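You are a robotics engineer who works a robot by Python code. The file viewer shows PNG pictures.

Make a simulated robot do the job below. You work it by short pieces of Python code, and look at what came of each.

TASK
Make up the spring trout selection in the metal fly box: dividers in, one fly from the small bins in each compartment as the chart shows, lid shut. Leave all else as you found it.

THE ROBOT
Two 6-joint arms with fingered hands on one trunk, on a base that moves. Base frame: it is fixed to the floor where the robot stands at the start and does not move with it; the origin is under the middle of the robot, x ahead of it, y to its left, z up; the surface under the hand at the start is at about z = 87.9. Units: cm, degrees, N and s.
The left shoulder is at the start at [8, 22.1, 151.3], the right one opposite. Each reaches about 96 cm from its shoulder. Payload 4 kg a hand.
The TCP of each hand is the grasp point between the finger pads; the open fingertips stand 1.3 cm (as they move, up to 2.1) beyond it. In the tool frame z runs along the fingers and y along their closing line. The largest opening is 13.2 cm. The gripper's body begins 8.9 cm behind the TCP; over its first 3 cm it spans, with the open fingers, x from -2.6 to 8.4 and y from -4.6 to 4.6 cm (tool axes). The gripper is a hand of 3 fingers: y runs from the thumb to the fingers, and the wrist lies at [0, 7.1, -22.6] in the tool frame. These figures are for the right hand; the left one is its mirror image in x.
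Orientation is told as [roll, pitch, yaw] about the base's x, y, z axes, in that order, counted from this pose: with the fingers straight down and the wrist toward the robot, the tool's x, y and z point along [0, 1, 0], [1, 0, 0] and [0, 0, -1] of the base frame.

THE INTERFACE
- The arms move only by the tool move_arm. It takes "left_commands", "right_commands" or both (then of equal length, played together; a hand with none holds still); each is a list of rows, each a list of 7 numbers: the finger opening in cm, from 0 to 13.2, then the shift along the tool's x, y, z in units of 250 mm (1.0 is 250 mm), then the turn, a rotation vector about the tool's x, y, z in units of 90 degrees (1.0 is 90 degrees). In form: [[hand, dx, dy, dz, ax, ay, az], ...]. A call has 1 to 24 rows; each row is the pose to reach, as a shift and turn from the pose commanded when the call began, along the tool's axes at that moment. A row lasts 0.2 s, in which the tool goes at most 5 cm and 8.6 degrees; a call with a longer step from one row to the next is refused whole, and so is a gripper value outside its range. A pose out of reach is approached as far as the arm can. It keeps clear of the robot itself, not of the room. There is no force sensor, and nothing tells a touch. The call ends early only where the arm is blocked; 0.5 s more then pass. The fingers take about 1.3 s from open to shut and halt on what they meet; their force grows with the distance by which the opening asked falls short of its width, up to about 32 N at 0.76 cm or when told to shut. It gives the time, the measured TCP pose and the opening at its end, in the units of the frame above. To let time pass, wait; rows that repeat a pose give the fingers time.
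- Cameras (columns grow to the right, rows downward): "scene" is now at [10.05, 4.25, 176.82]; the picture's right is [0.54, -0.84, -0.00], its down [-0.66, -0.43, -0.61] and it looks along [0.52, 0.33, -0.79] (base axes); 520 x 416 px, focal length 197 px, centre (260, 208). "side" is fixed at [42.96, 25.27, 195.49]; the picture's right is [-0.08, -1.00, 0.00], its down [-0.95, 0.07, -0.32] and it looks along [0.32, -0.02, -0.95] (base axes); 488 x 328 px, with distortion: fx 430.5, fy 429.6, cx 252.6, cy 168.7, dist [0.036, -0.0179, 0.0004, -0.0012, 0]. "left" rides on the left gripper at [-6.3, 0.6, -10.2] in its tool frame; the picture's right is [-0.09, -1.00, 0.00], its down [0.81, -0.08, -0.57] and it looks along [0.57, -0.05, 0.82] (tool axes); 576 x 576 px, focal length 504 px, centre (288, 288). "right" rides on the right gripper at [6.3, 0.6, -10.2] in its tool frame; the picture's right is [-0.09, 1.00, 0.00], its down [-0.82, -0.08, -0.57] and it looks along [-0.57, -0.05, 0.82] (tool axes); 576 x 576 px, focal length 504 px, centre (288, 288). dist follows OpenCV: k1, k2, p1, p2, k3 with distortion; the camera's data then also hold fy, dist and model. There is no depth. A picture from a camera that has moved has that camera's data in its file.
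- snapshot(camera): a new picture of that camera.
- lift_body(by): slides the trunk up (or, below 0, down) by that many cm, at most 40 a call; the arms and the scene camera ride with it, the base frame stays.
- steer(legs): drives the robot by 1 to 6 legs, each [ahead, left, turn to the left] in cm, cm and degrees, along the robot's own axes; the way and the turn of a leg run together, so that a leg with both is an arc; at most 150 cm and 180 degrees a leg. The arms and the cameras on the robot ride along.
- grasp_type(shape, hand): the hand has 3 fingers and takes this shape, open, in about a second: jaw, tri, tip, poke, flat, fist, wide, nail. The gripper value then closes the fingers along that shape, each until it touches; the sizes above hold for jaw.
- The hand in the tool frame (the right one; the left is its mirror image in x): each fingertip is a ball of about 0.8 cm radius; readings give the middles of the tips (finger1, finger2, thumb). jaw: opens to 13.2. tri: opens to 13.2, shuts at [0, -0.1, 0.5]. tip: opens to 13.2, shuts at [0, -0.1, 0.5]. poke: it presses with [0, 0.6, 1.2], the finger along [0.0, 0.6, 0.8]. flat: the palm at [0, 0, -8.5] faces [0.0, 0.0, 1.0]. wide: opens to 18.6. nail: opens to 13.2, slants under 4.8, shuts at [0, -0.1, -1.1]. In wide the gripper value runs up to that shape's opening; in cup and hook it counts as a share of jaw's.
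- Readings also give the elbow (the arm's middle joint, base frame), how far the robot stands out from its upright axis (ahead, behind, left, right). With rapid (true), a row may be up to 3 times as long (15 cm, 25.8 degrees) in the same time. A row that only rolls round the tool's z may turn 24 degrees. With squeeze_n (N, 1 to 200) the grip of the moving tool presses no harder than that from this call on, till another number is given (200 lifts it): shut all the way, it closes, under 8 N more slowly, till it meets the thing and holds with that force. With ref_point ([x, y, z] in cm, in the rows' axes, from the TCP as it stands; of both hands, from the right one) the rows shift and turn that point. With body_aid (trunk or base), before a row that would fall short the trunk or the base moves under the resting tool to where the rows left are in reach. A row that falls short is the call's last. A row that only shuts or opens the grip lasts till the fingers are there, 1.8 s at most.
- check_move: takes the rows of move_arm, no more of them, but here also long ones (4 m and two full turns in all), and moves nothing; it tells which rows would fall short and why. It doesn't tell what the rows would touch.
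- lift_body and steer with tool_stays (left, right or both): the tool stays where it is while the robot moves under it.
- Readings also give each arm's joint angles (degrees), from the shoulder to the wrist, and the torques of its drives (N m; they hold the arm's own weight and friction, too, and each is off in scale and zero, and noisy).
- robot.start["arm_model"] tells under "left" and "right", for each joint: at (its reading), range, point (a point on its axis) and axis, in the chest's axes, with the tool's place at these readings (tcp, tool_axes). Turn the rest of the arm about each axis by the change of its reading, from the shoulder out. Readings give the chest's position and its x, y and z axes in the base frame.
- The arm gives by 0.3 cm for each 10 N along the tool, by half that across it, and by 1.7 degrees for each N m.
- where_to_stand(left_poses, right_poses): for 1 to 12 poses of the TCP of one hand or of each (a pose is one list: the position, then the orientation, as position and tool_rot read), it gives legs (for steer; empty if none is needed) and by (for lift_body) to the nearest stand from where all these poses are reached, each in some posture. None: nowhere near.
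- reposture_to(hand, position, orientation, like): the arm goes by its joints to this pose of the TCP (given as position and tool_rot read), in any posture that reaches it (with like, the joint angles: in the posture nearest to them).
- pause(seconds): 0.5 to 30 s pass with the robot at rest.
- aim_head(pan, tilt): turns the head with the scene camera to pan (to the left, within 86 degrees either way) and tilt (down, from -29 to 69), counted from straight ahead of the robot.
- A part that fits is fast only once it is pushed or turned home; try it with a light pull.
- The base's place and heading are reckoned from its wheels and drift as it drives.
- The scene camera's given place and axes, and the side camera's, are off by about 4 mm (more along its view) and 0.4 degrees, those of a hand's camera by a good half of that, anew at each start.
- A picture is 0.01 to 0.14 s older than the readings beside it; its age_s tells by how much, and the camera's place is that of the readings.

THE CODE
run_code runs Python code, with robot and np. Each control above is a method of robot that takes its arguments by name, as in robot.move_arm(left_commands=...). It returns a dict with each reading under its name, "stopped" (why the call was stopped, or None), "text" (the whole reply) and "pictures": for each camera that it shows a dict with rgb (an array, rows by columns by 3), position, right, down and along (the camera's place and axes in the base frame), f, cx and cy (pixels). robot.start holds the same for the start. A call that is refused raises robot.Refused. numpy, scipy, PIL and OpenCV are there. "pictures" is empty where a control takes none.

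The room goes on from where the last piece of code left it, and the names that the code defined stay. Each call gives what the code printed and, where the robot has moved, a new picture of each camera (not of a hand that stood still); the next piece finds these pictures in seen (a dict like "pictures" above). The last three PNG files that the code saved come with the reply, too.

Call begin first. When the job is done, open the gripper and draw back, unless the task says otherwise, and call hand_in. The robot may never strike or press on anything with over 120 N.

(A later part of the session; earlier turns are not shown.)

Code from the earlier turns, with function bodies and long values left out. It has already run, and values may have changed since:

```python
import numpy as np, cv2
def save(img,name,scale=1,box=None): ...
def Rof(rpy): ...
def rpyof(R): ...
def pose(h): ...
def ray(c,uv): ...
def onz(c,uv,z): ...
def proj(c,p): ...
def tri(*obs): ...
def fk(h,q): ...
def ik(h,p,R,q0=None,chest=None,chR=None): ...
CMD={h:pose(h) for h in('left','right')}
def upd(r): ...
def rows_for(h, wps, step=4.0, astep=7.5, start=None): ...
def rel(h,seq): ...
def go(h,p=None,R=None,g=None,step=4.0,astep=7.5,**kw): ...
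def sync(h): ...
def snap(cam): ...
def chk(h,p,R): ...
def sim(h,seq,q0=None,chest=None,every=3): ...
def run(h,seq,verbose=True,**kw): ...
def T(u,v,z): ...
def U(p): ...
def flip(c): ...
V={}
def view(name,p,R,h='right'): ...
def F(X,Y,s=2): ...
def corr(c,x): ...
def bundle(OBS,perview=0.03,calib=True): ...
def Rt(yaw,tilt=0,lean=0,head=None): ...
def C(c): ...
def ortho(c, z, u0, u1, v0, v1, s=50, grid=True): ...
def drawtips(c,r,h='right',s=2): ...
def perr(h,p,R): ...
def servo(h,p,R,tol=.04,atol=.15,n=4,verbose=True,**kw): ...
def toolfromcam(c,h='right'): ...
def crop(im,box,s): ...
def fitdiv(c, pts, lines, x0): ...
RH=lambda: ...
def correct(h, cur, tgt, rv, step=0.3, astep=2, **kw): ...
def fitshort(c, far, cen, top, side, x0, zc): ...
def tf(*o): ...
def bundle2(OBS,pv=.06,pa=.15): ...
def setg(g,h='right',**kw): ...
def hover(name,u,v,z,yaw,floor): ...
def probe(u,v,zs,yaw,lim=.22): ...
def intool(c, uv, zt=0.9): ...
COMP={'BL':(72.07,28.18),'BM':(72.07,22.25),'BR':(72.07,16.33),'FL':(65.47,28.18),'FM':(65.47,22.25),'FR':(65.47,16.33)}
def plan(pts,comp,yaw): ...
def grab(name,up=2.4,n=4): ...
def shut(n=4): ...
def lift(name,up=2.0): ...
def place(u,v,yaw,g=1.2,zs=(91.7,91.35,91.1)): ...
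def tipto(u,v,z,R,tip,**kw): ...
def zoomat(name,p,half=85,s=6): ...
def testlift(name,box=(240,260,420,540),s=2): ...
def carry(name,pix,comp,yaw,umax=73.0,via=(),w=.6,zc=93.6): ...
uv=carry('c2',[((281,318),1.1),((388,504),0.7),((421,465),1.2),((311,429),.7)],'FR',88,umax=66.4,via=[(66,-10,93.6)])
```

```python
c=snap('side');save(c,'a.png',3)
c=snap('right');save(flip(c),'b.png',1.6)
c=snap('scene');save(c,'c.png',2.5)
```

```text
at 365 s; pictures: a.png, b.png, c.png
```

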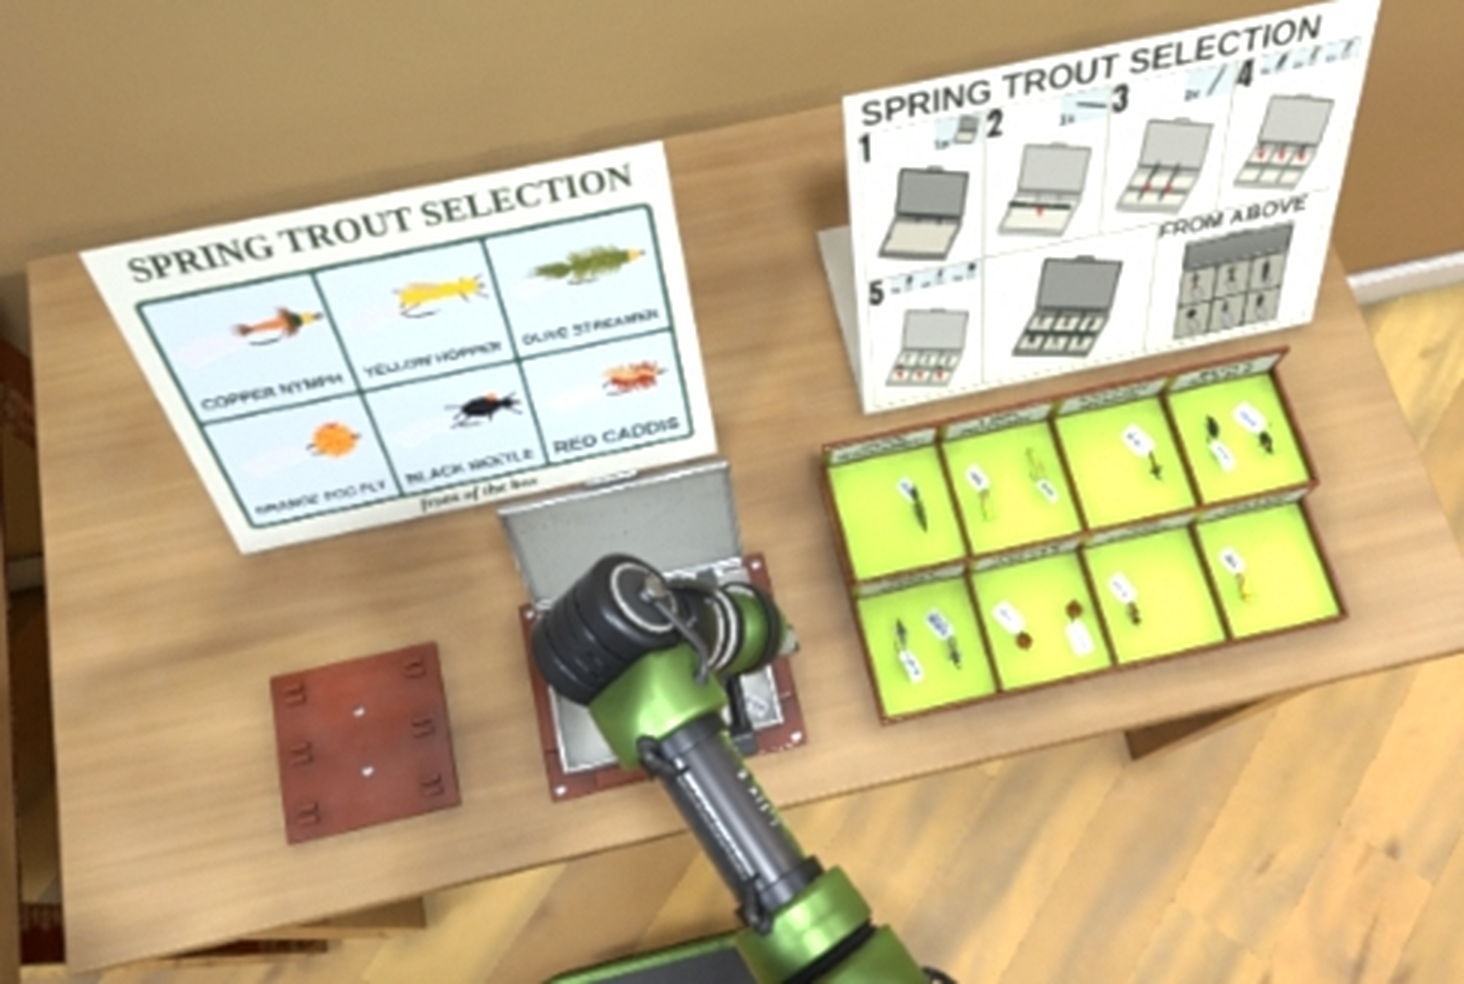

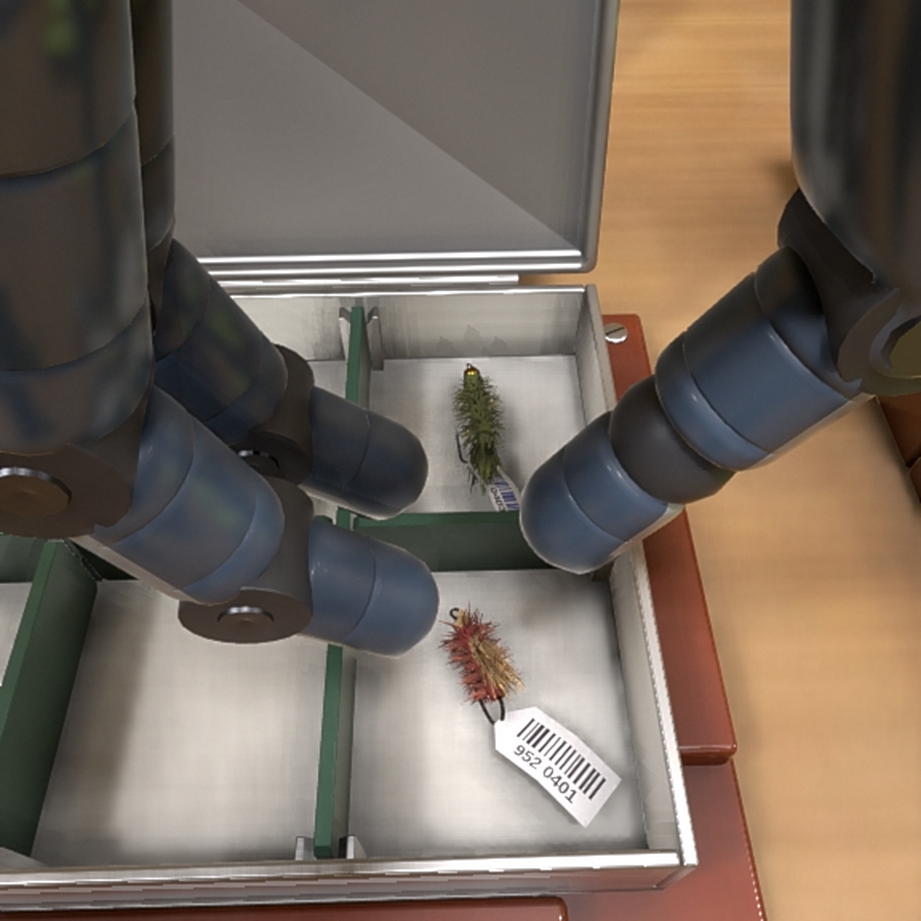

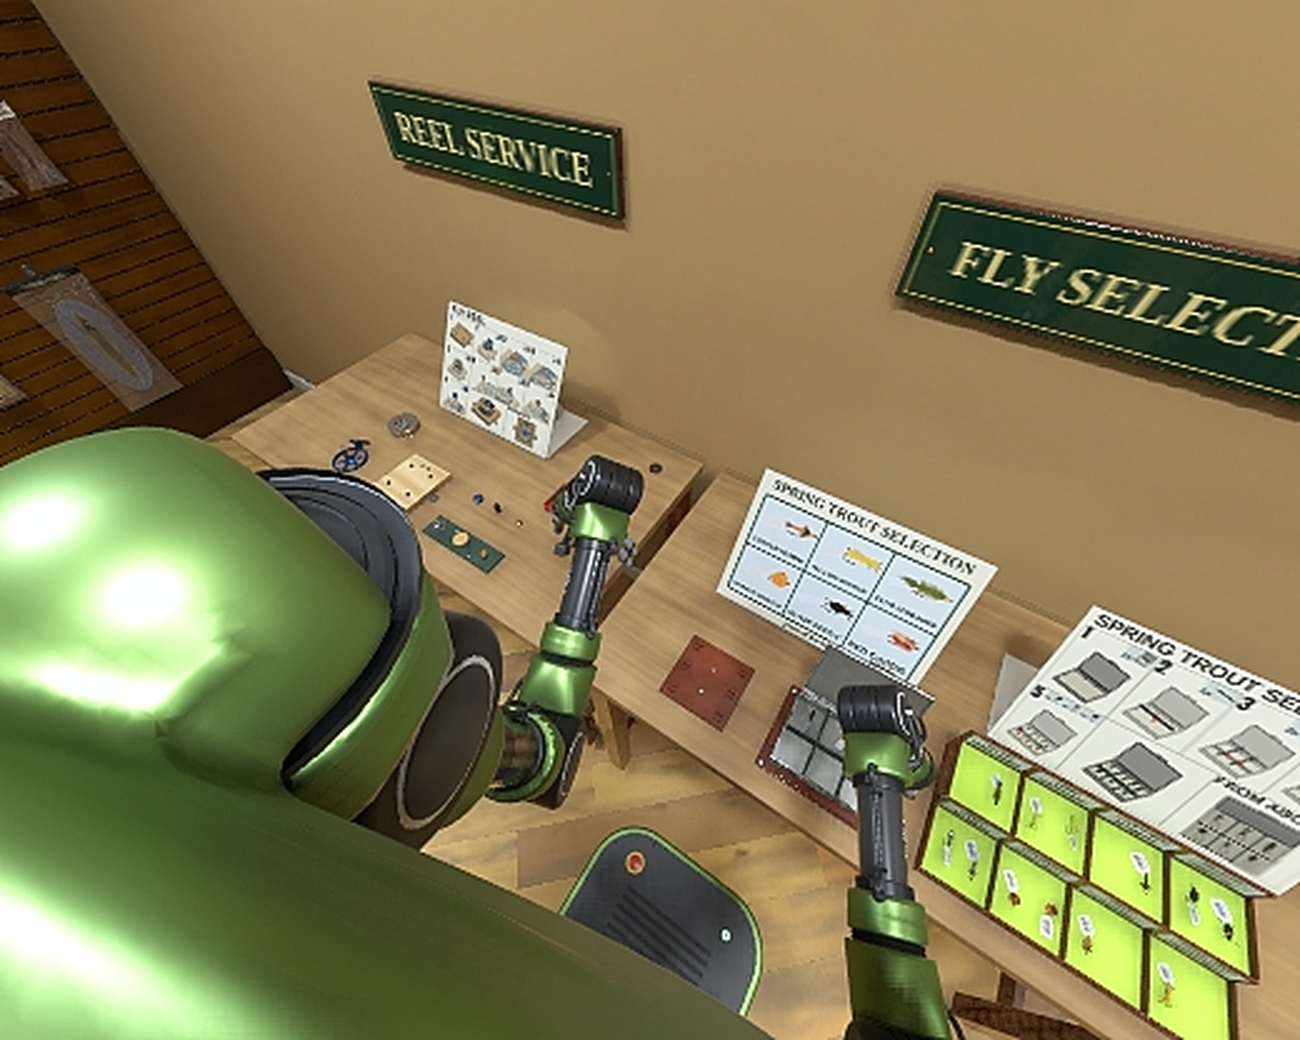

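```python
s=rows_for('right',[(T(66.3,14,98),Rt(92),1.9),(T(70,-10,98.5),Rt(90),1.9),(T(76.5,-28.3,98.0),Rt(88),1.9)],step=4,astep=5)
q=None
for a,b,g in s[::2]+s[-1:]:
    q,e=ik('right',a,b,q)
    if e>.1:print('bad',U(a),q,e)
print(q)
r=run('right',s)
robot.pause(seconds=.5);V['be0']=c=snap('right');save(flip(c),'b.png',1.7)
hover('be1',78.1,-28.3,95.6,88,91.9)
save(flip(V['be1']),'c.png',1.7)
```

```text
[  35.28   28.69    0.     58.26  -35.93  -67.15 -114.51]
right pos [ 79.94 -16.53  97.78] rot [-0.1, -0.1, 96.6] grip 1.79 err [ 0.06 -0.03 -0.22] 0.14 q [  36.   28.    0.   59.  -36.  -67. -115.] t 368.5
right pos [ 81.59 -16.23  95.34] rot [-0.1, 0.0, 96.6] grip 1.79 err [ 0.13  0.03 -0.26] 0.1 q [  34.   32.    0.   49.  -38.  -62. -109.] t 369.9
[[1.1, 1.71, 0.66], [-1.26, 1.72, 0.51], [0.01, -1.8, 0.39]]
at 370 s; pictures: scene, right, side, b.png, a.png, c.png
```

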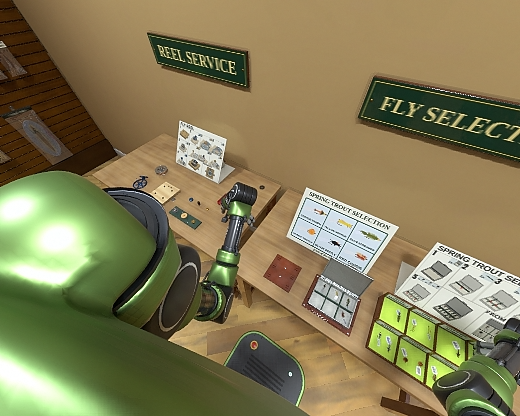

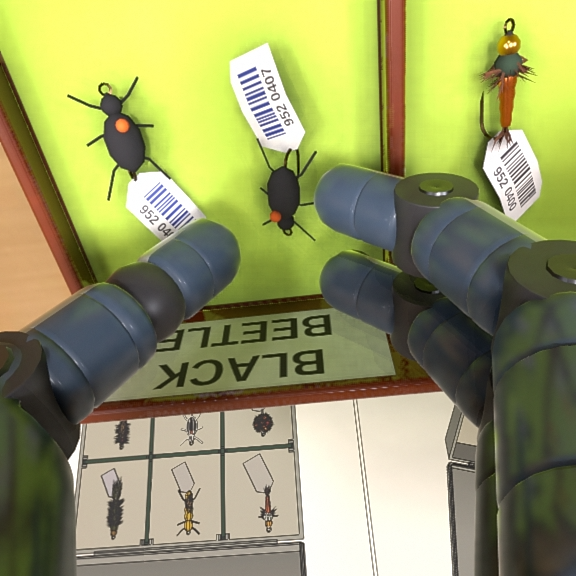

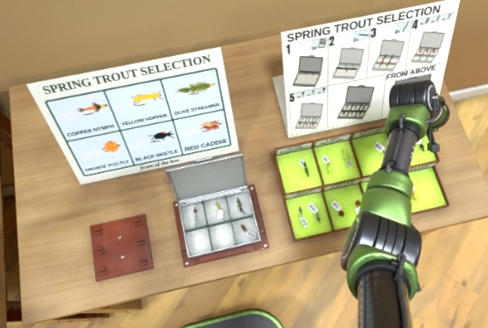

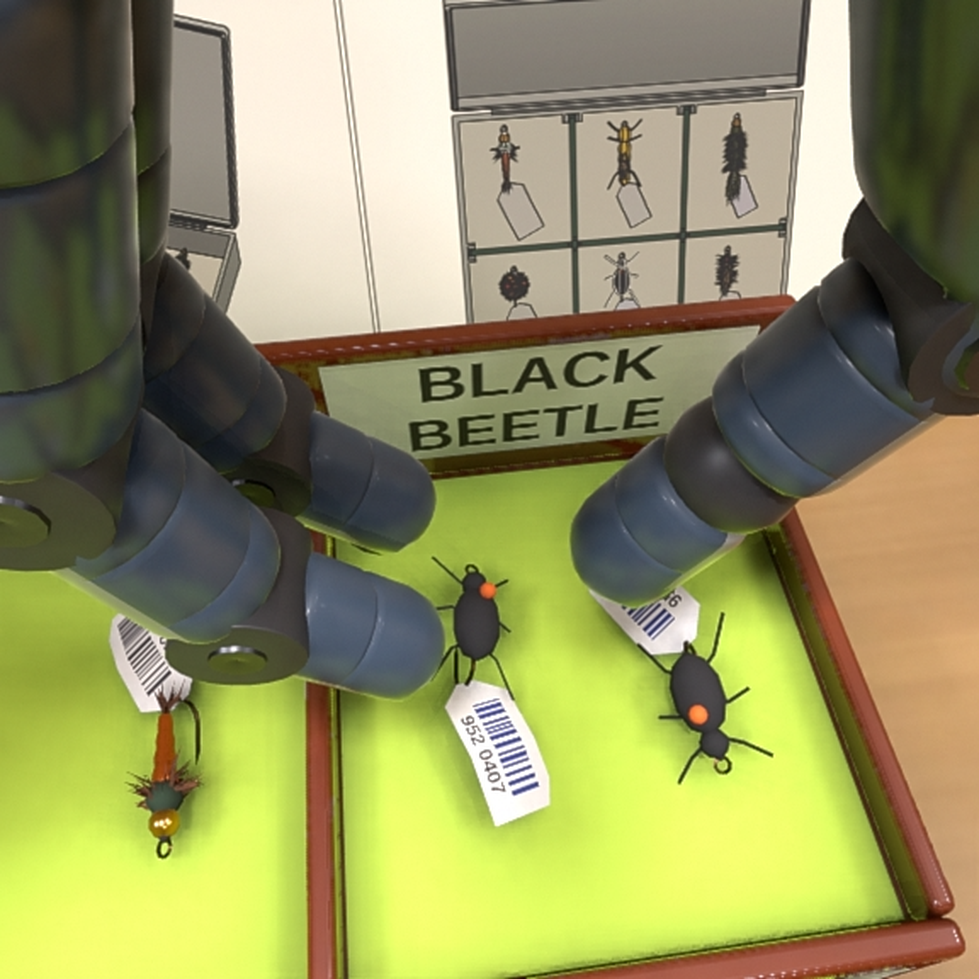

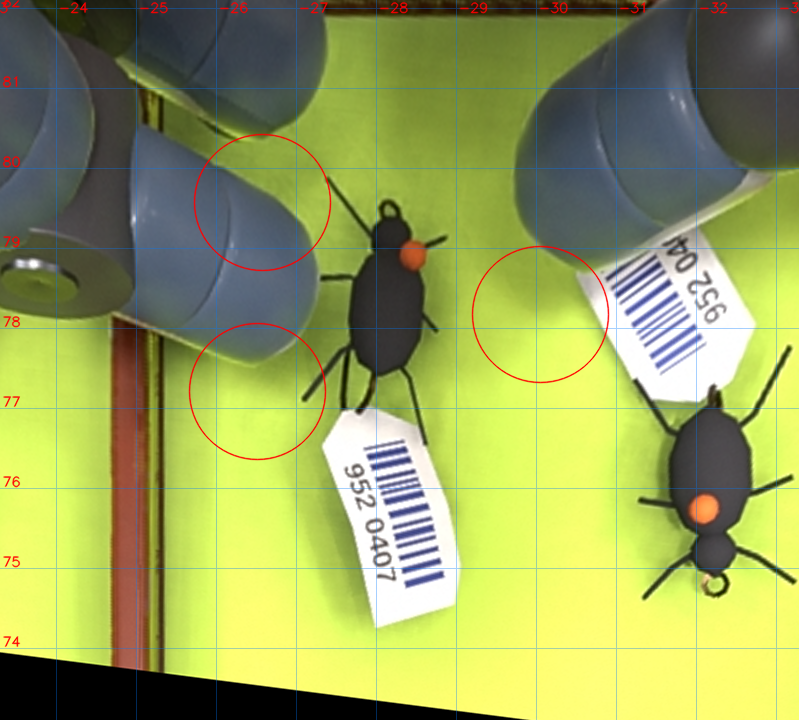

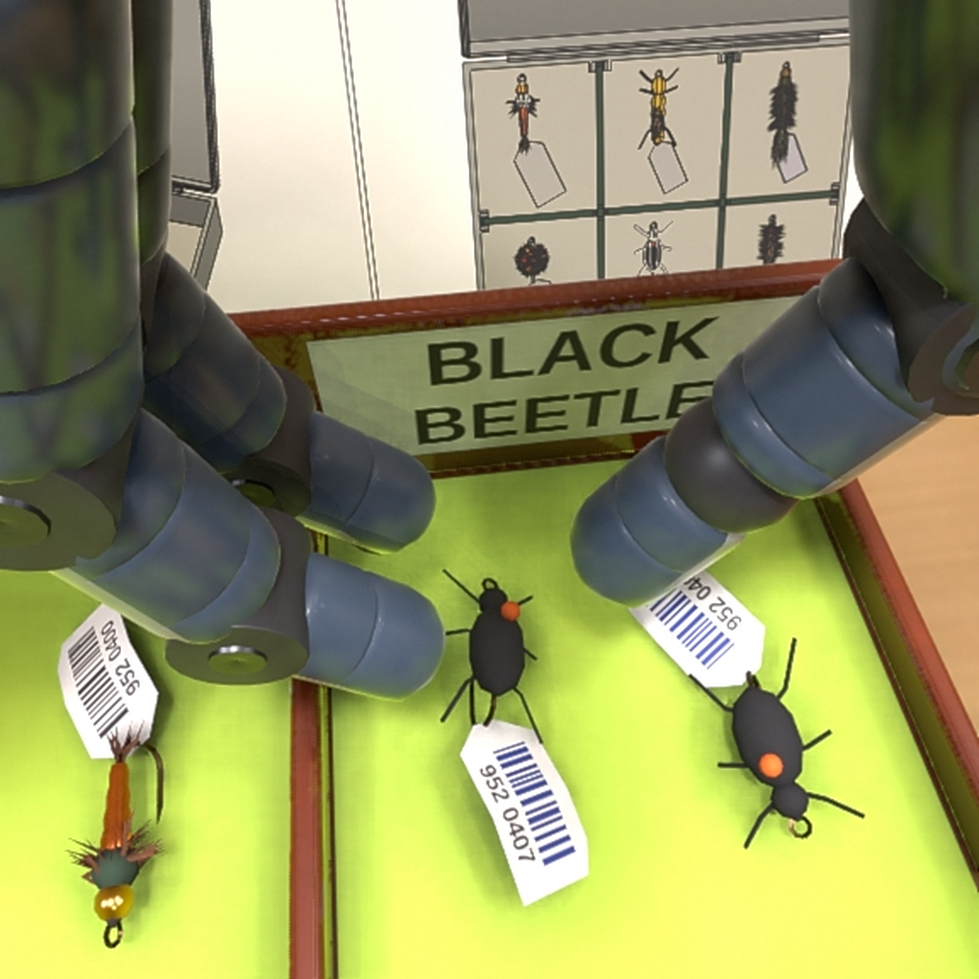

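```python
r=go('right',T(78.05,-28.25,95.0),Rt(88),g=1.5,step=.5)
r=upd(robot.pause(seconds=.6));print(r['right_fingertips'],r['right_grip_width'])
r=probe(78.05,-28.25,(94.2,93.8,93.6,93.45),88,lim=.05)
V['be2']=c=snap('right');save(flip(c),'a.png',1.7)
```

```text
right pos [ 81.67 -16.21  94.74] rot [-0.1, -0.1, 96.6] grip 1.44 err [ 0.26  0.01 -0.26] 0.14 q [  34.   32.    0.   47.  -38.  -61. -108.] t 371.4
[[1.24, 1.52, 0.64], [-1.2, 1.6, 0.5], [0.01, -1.63, 0.45]] 1.41
94.2 [ 78.22 -28.32  94.1 ] [-2.48, 19.7, 1.41, 8.57, 0.01, 0.39, 0.39] [0.64, 0.5, 0.45]
93.8 [ 78.44 -28.25  93.49] [-1.99, 19.65, 2.24, 8.68, -0.06, 0.48, 0.48] [0.64, 0.5, 0.45]
93.6 [ 78.33 -28.29  93.42] [-2.39, 19.94, 2.21, 8.71, -0.24, 0.55, 0.42] [0.64, 0.5, 0.45]
93.45 [ 78.18 -28.27  93.31] [-1.55, 19.99, 1.53, 9.2, -0.1, 0.58, 0.47] [0.64, 0.5, 0.45]
at 376 s; pictures: scene, right, side, a.png
```

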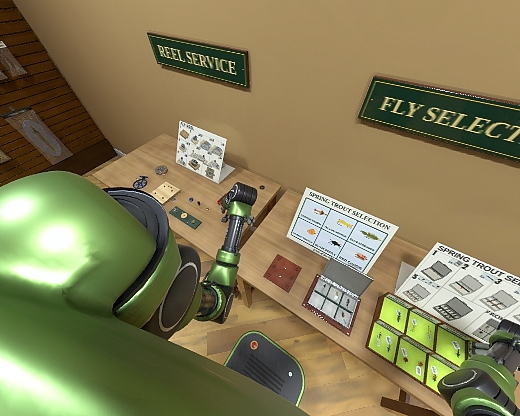

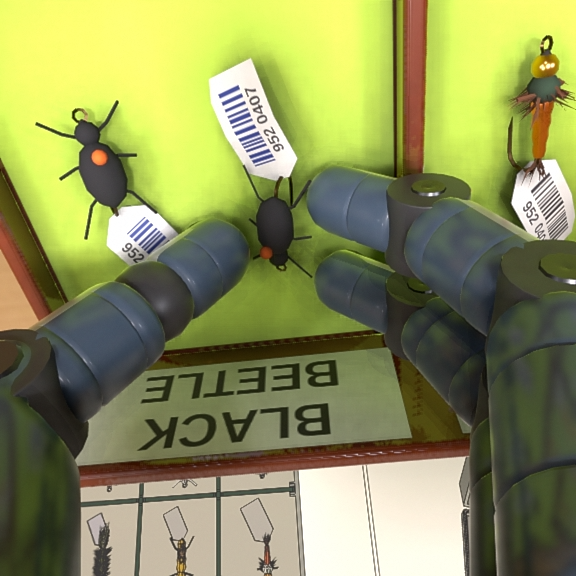

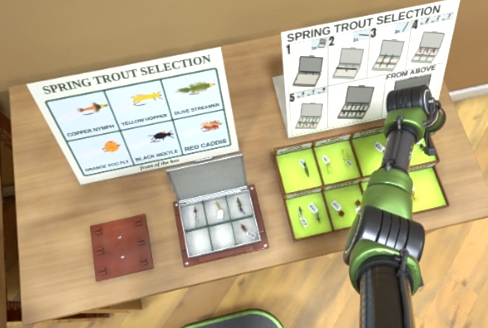

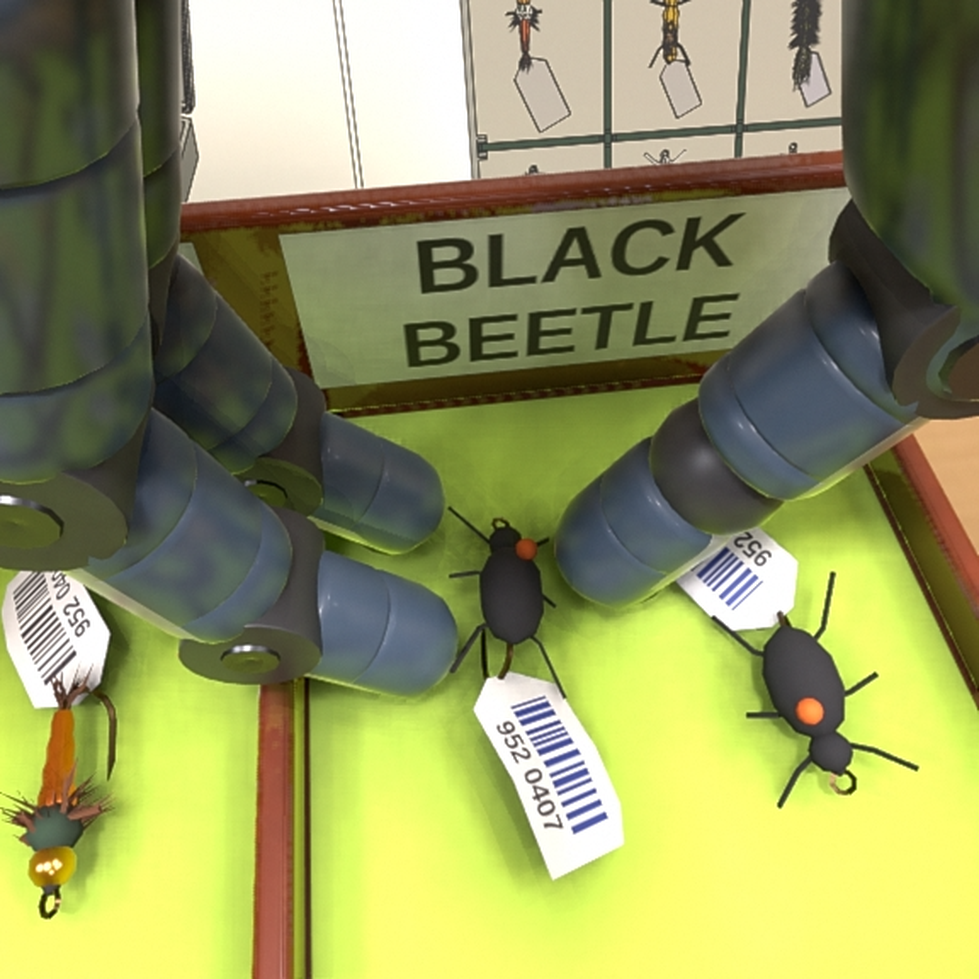

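```python
r=probe(78.05,-28.25,(93.32,93.2),88,lim=.03)
print(r['right_fingertips'])
V['be3']=c=snap('right');save(np.hstack([crop(flip(V[n]),(200,240,420,540),3) for n in ('be2','be3')]),'a.png')
```

```text
93.32 [ 78.27 -28.17  93.32] [-0.91, 19.33, 2.0, 8.34, -0.12, 0.54, 0.48] [0.64, 0.5, 0.45]
93.2 [ 78.29 -28.17  93.31] [-2.64, 18.71, 2.28, 8.03, 0.08, 0.46, 0.56] [0.51, 0.48, 0.45]
[[1.21, 1.51, 0.51], [-1.27, 1.62, 0.48], [0.01, -1.63, 0.45]]
at 377 s; pictures: scene, side, a.png
```

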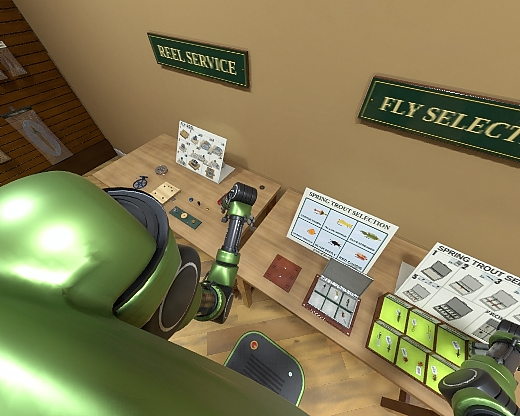

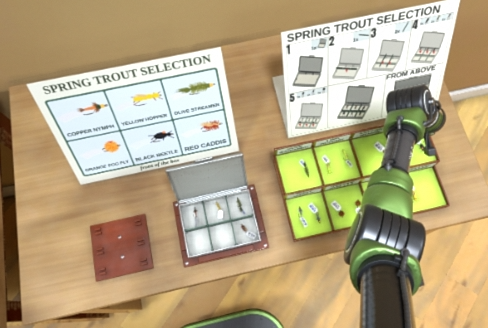

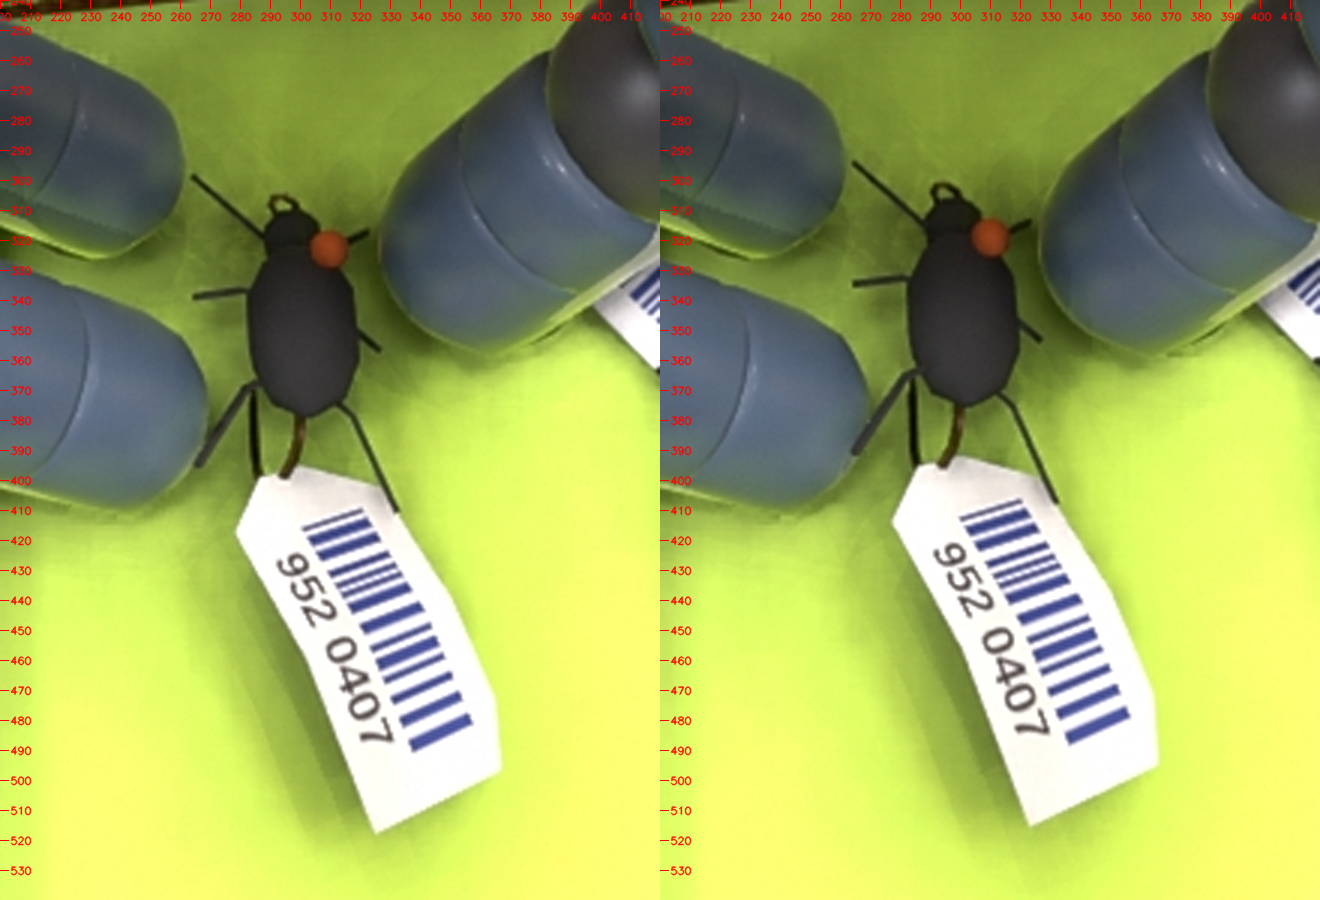

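```python
r=go('right',T(78.05,-28.25,93.31),Rt(88),step=.2)
shut(3.5)
ims=[snap('right')];testlift('beH')
```

```text
right pos [ 81.62 -16.07  93.3 ] rot [-0.1, 0.0, 96.6] grip 1.45 err [ 0.21  0.15 -0.01] 0.1 q [  34.   34.    0.   42.  -40.  -58. -106.] t 377.3
[[1.13, 1.16, 0.47], [-1.2, 1.2, 0.52], [0.07, -1.44, 0.41]] 0.86
[[1.13, 1.16, 0.47], [-1.2, 1.2, 0.52], [0.07, -1.44, 0.41]] 0.86
right pos [ 81.65 -16.3   94.51] rot [-0.1, 0.0, 96.6] grip 0.85 err [ 0.24 -0.08 -0.1 ] 0.1 q [  34.   33.    0.   46.  -38.  -61. -108.] t 381.4
[[1.13, 1.16, 0.47], [-1.24, 1.18, 0.59], [0.07, -1.44, 0.41]] 0.85
[[1.13, 1.16, 0.47], [-1.25, 1.18, 0.54], [0.07, -1.44, 0.41]] 0.87
at 383 s; pictures: scene, right, side, a.png
```

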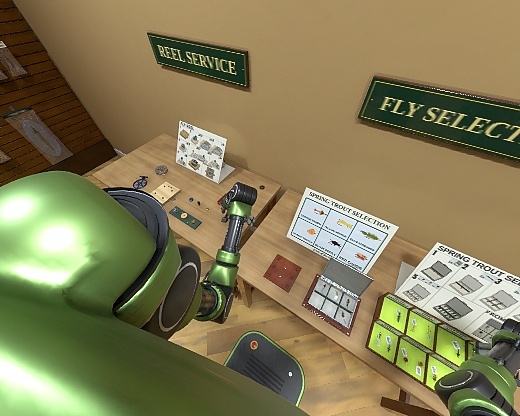

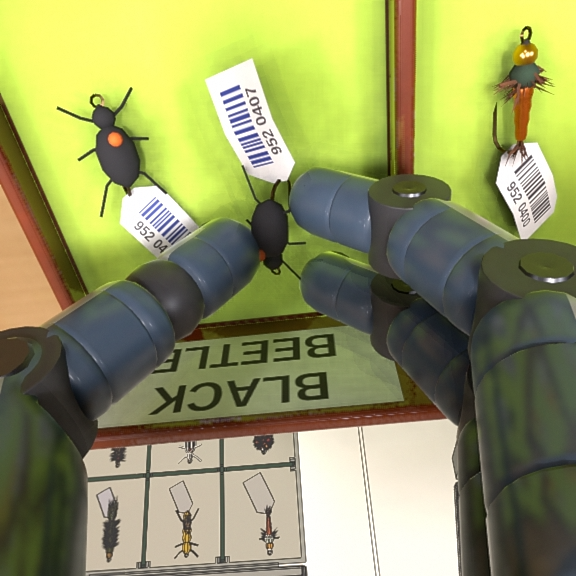

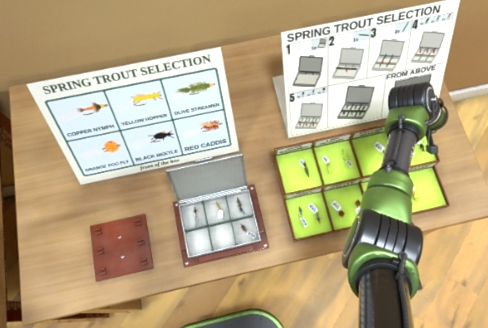

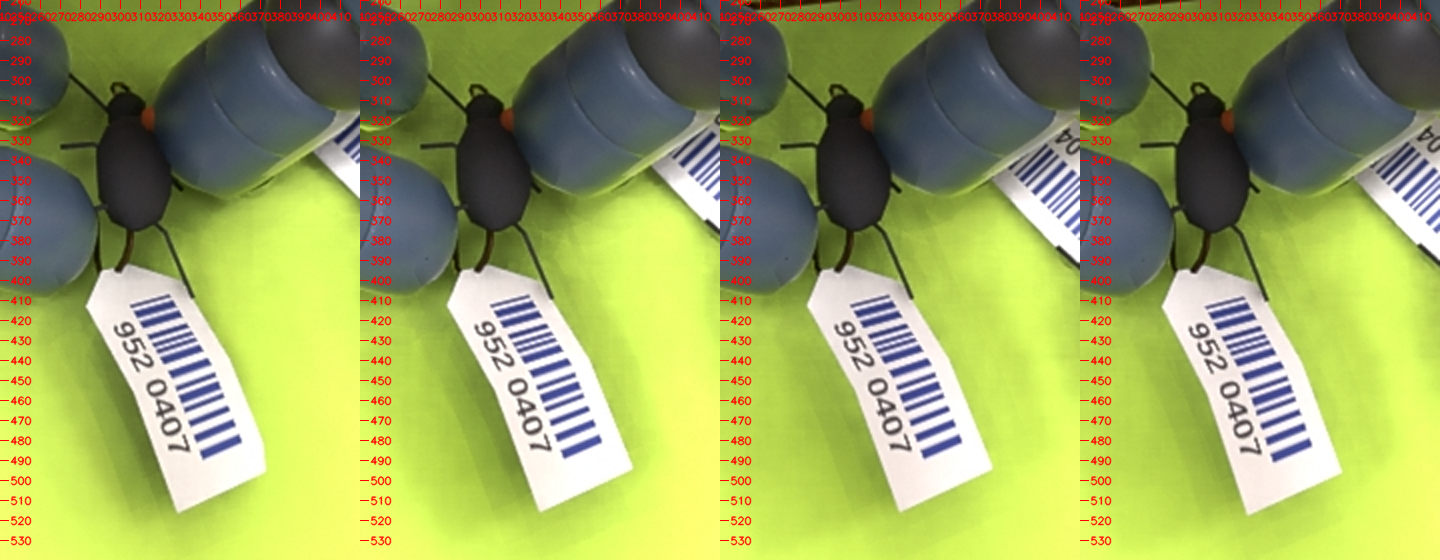

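```python
res=carry('beH',[((301,303),.85),((323,516),.9),((370,495),1.2),((281,413),.8)],'FM',92,umax=66.8,via=[(70,-18,95.6),(66.5,0,94.6)],w=.6,zc=95.6)
print(res)
```

```text
[[-0.94 -0.1   0.85]
 [ 4.27 -0.01  0.9 ]
 [ 3.89 -1.09  1.2 ]
 [ 2.04  0.67  0.8 ]]
extent u 5.212604685509791 v 1.8224685878415765 mid [-1.66 -0.31 -1.  ]
ideal 67.13301714892812 22.563805364144432
right pos [62.9  32.24 92.34] rot [0.2, 0.0, 100.5] grip 0.87 err [ 0.22  0.03 -0.06] 0.24 q [ -28.    3.    0.   85.  -36. -105.  -68.] t 389.0
0.87
(66.8, np.float64(22.43828321848666))
at 389 s; pictures: scene, right, side, a.png
```

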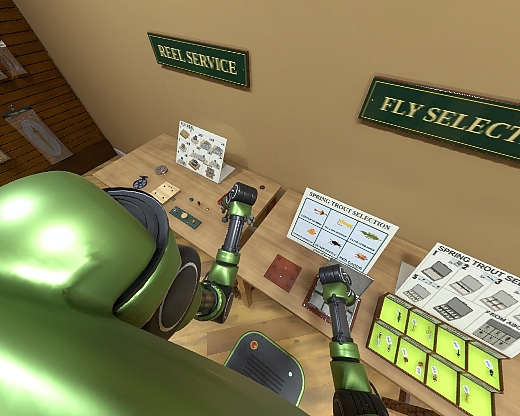

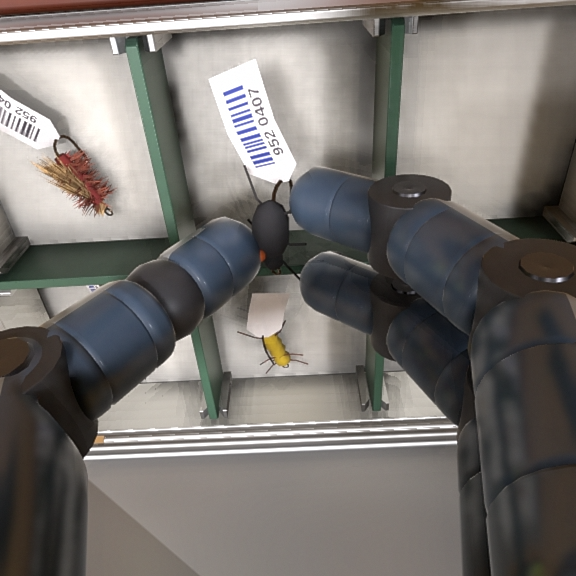

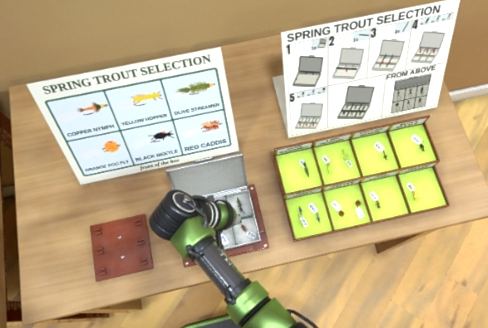

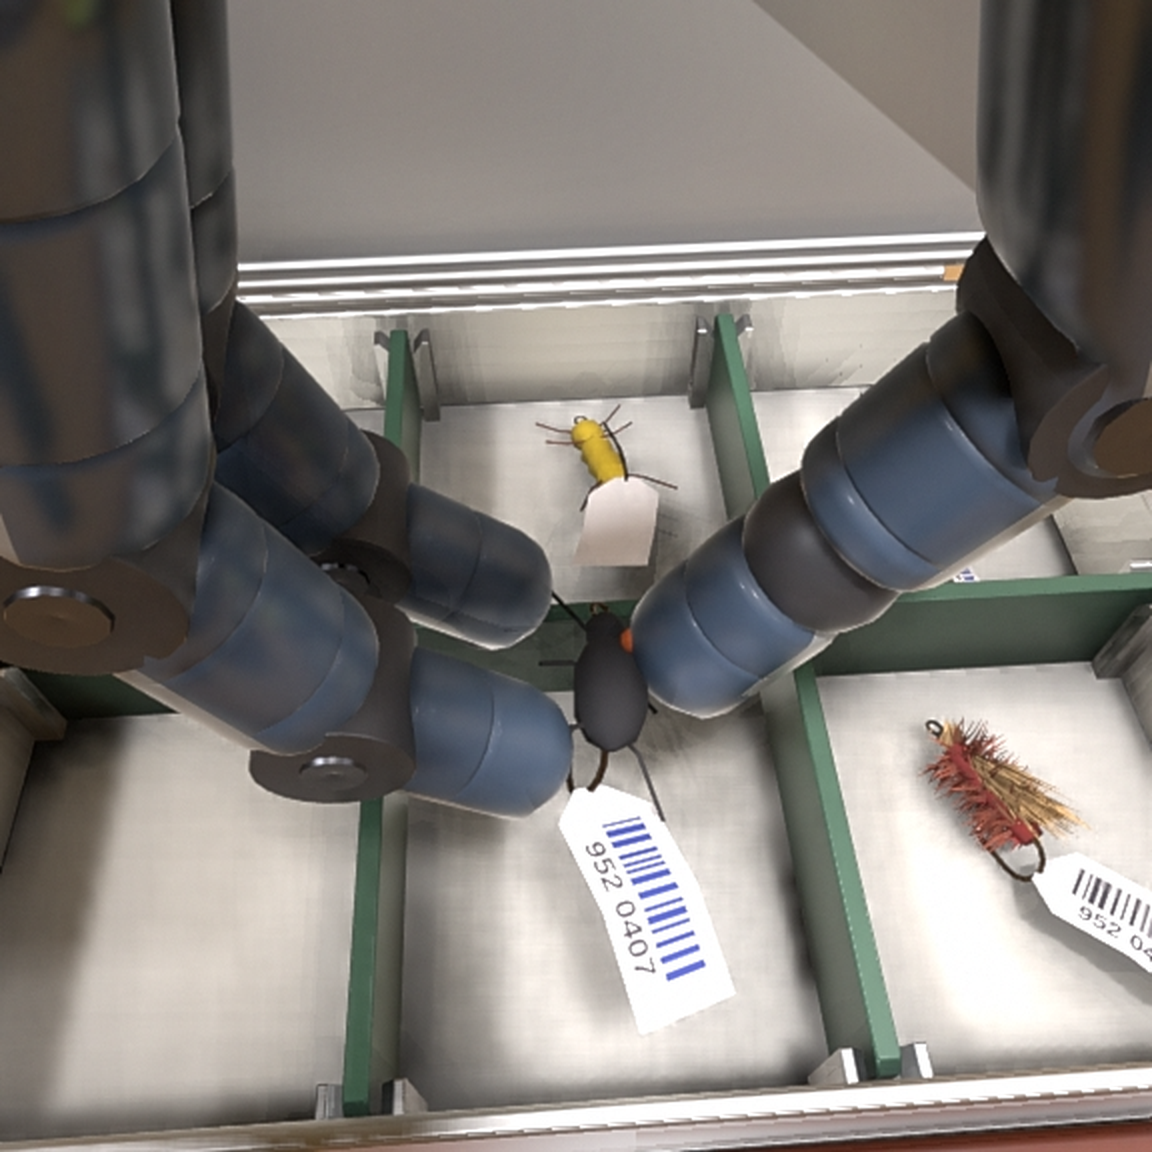

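```python
place(66.72,22.35,92,g=1.7,zs=(91.8,91.5,91.35))
```

```text
91.8 [66.97 22.26 91.65] [-2.54, 10.5, 2.13, 8.68, -0.1, 0.27, 0.37] [0.47, 0.54, 0.37]
91.5 [66.93 22.27 91.59] [-2.73, 10.21, 1.75, 7.64, 0.06, 0.24, 0.45] [0.47, 0.52, 0.37]
91.35 [66.93 22.29 91.56] [-2.04, 7.67, 1.92, 6.94, 0.06, 0.2, 0.49] [0.47, 0.52, 0.42]
right pos [62.81 32.1  91.36] rot [-0.1, 0.0, 100.7] grip 1.51 err [ 0.2  -0.01 -0.14] 0.12 q [ -28.    3.    0.   84.  -36. -104.  -67.] t 391.5
[[1.18, 1.7, 0.46], [-1.21, 1.57, 0.56], [0.03, -1.67, 0.44]] 1.63
right pos [62.42 32.04 94.47] rot [0.0, 0.1, 100.7] grip 1.63 err [ 0.2  -0.01 -0.03] 0.12 q [ -28.    2.    0.   90.  -37. -108.  -70.] t 393.9
at 394 s; pictures: scene, right, side, a.png, b.png
```

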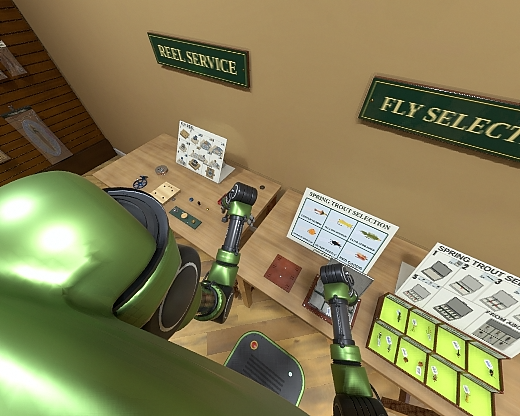

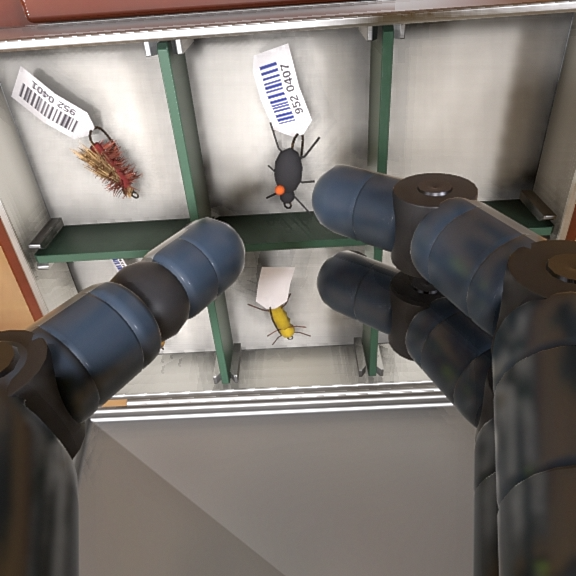

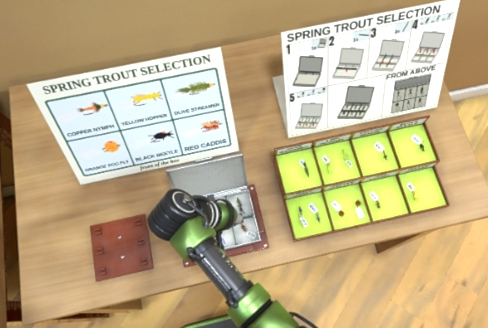

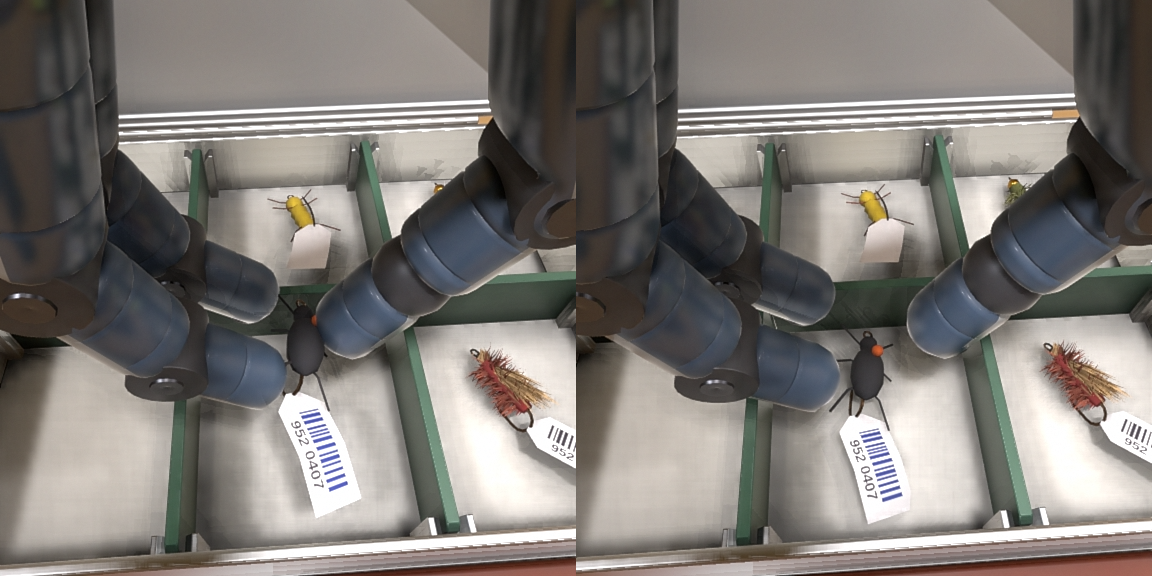

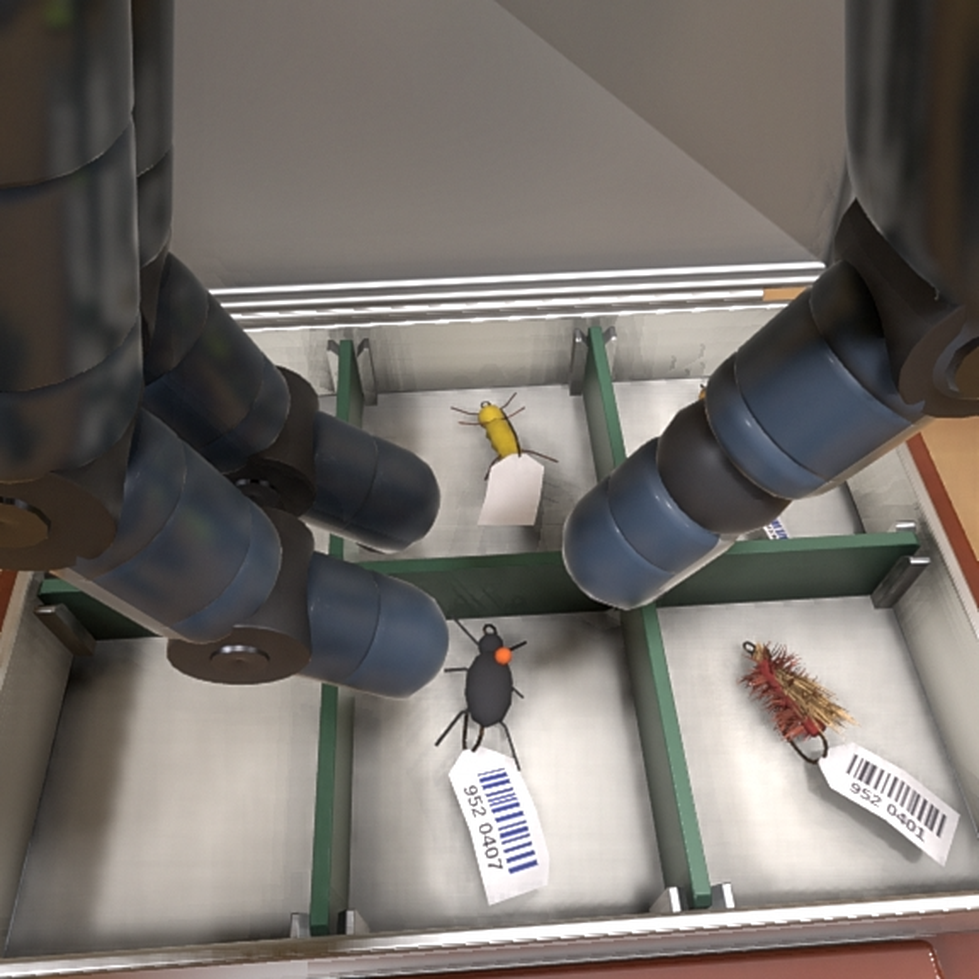

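```python
r=run('right',rows_for('right',[(T(66,14,95.6),Rt(92),2.0),(T(66,-12.2,95.6),Rt(90),2.0)],step=4,astep=5))
robot.pause(seconds=.5);V['eg0']=c=snap('right');save(flip(c),'b.png',1.7)
hover('eg1',66.0,-11.8,93.2,90,88.4)
save(flip(V['eg1']),'c.png',1.7)
```

```text
right pos [67.28 -2.12 95.64] rot [0.2, 0.1, 98.9] grip 1.96 err [0.2  0.04 0.04] 0.35 q [  24.   -1.    0.   95.  -37.  -78. -112.] t 396.6
right pos [67.21 -1.68 93.09] rot [-0.1, -0.1, 98.9] grip 1.96 err [ 0.19  0.08 -0.11] 0.3 q [  24.   -1.    0.   90.  -37.  -74. -109.] t 398.1
[[1.17, 1.81, 0.53], [-1.23, 1.8, 0.51], [-0.03, -1.97, 0.39]]
at 399 s; pictures: scene, right, side, b.png, a.png, c.png
```

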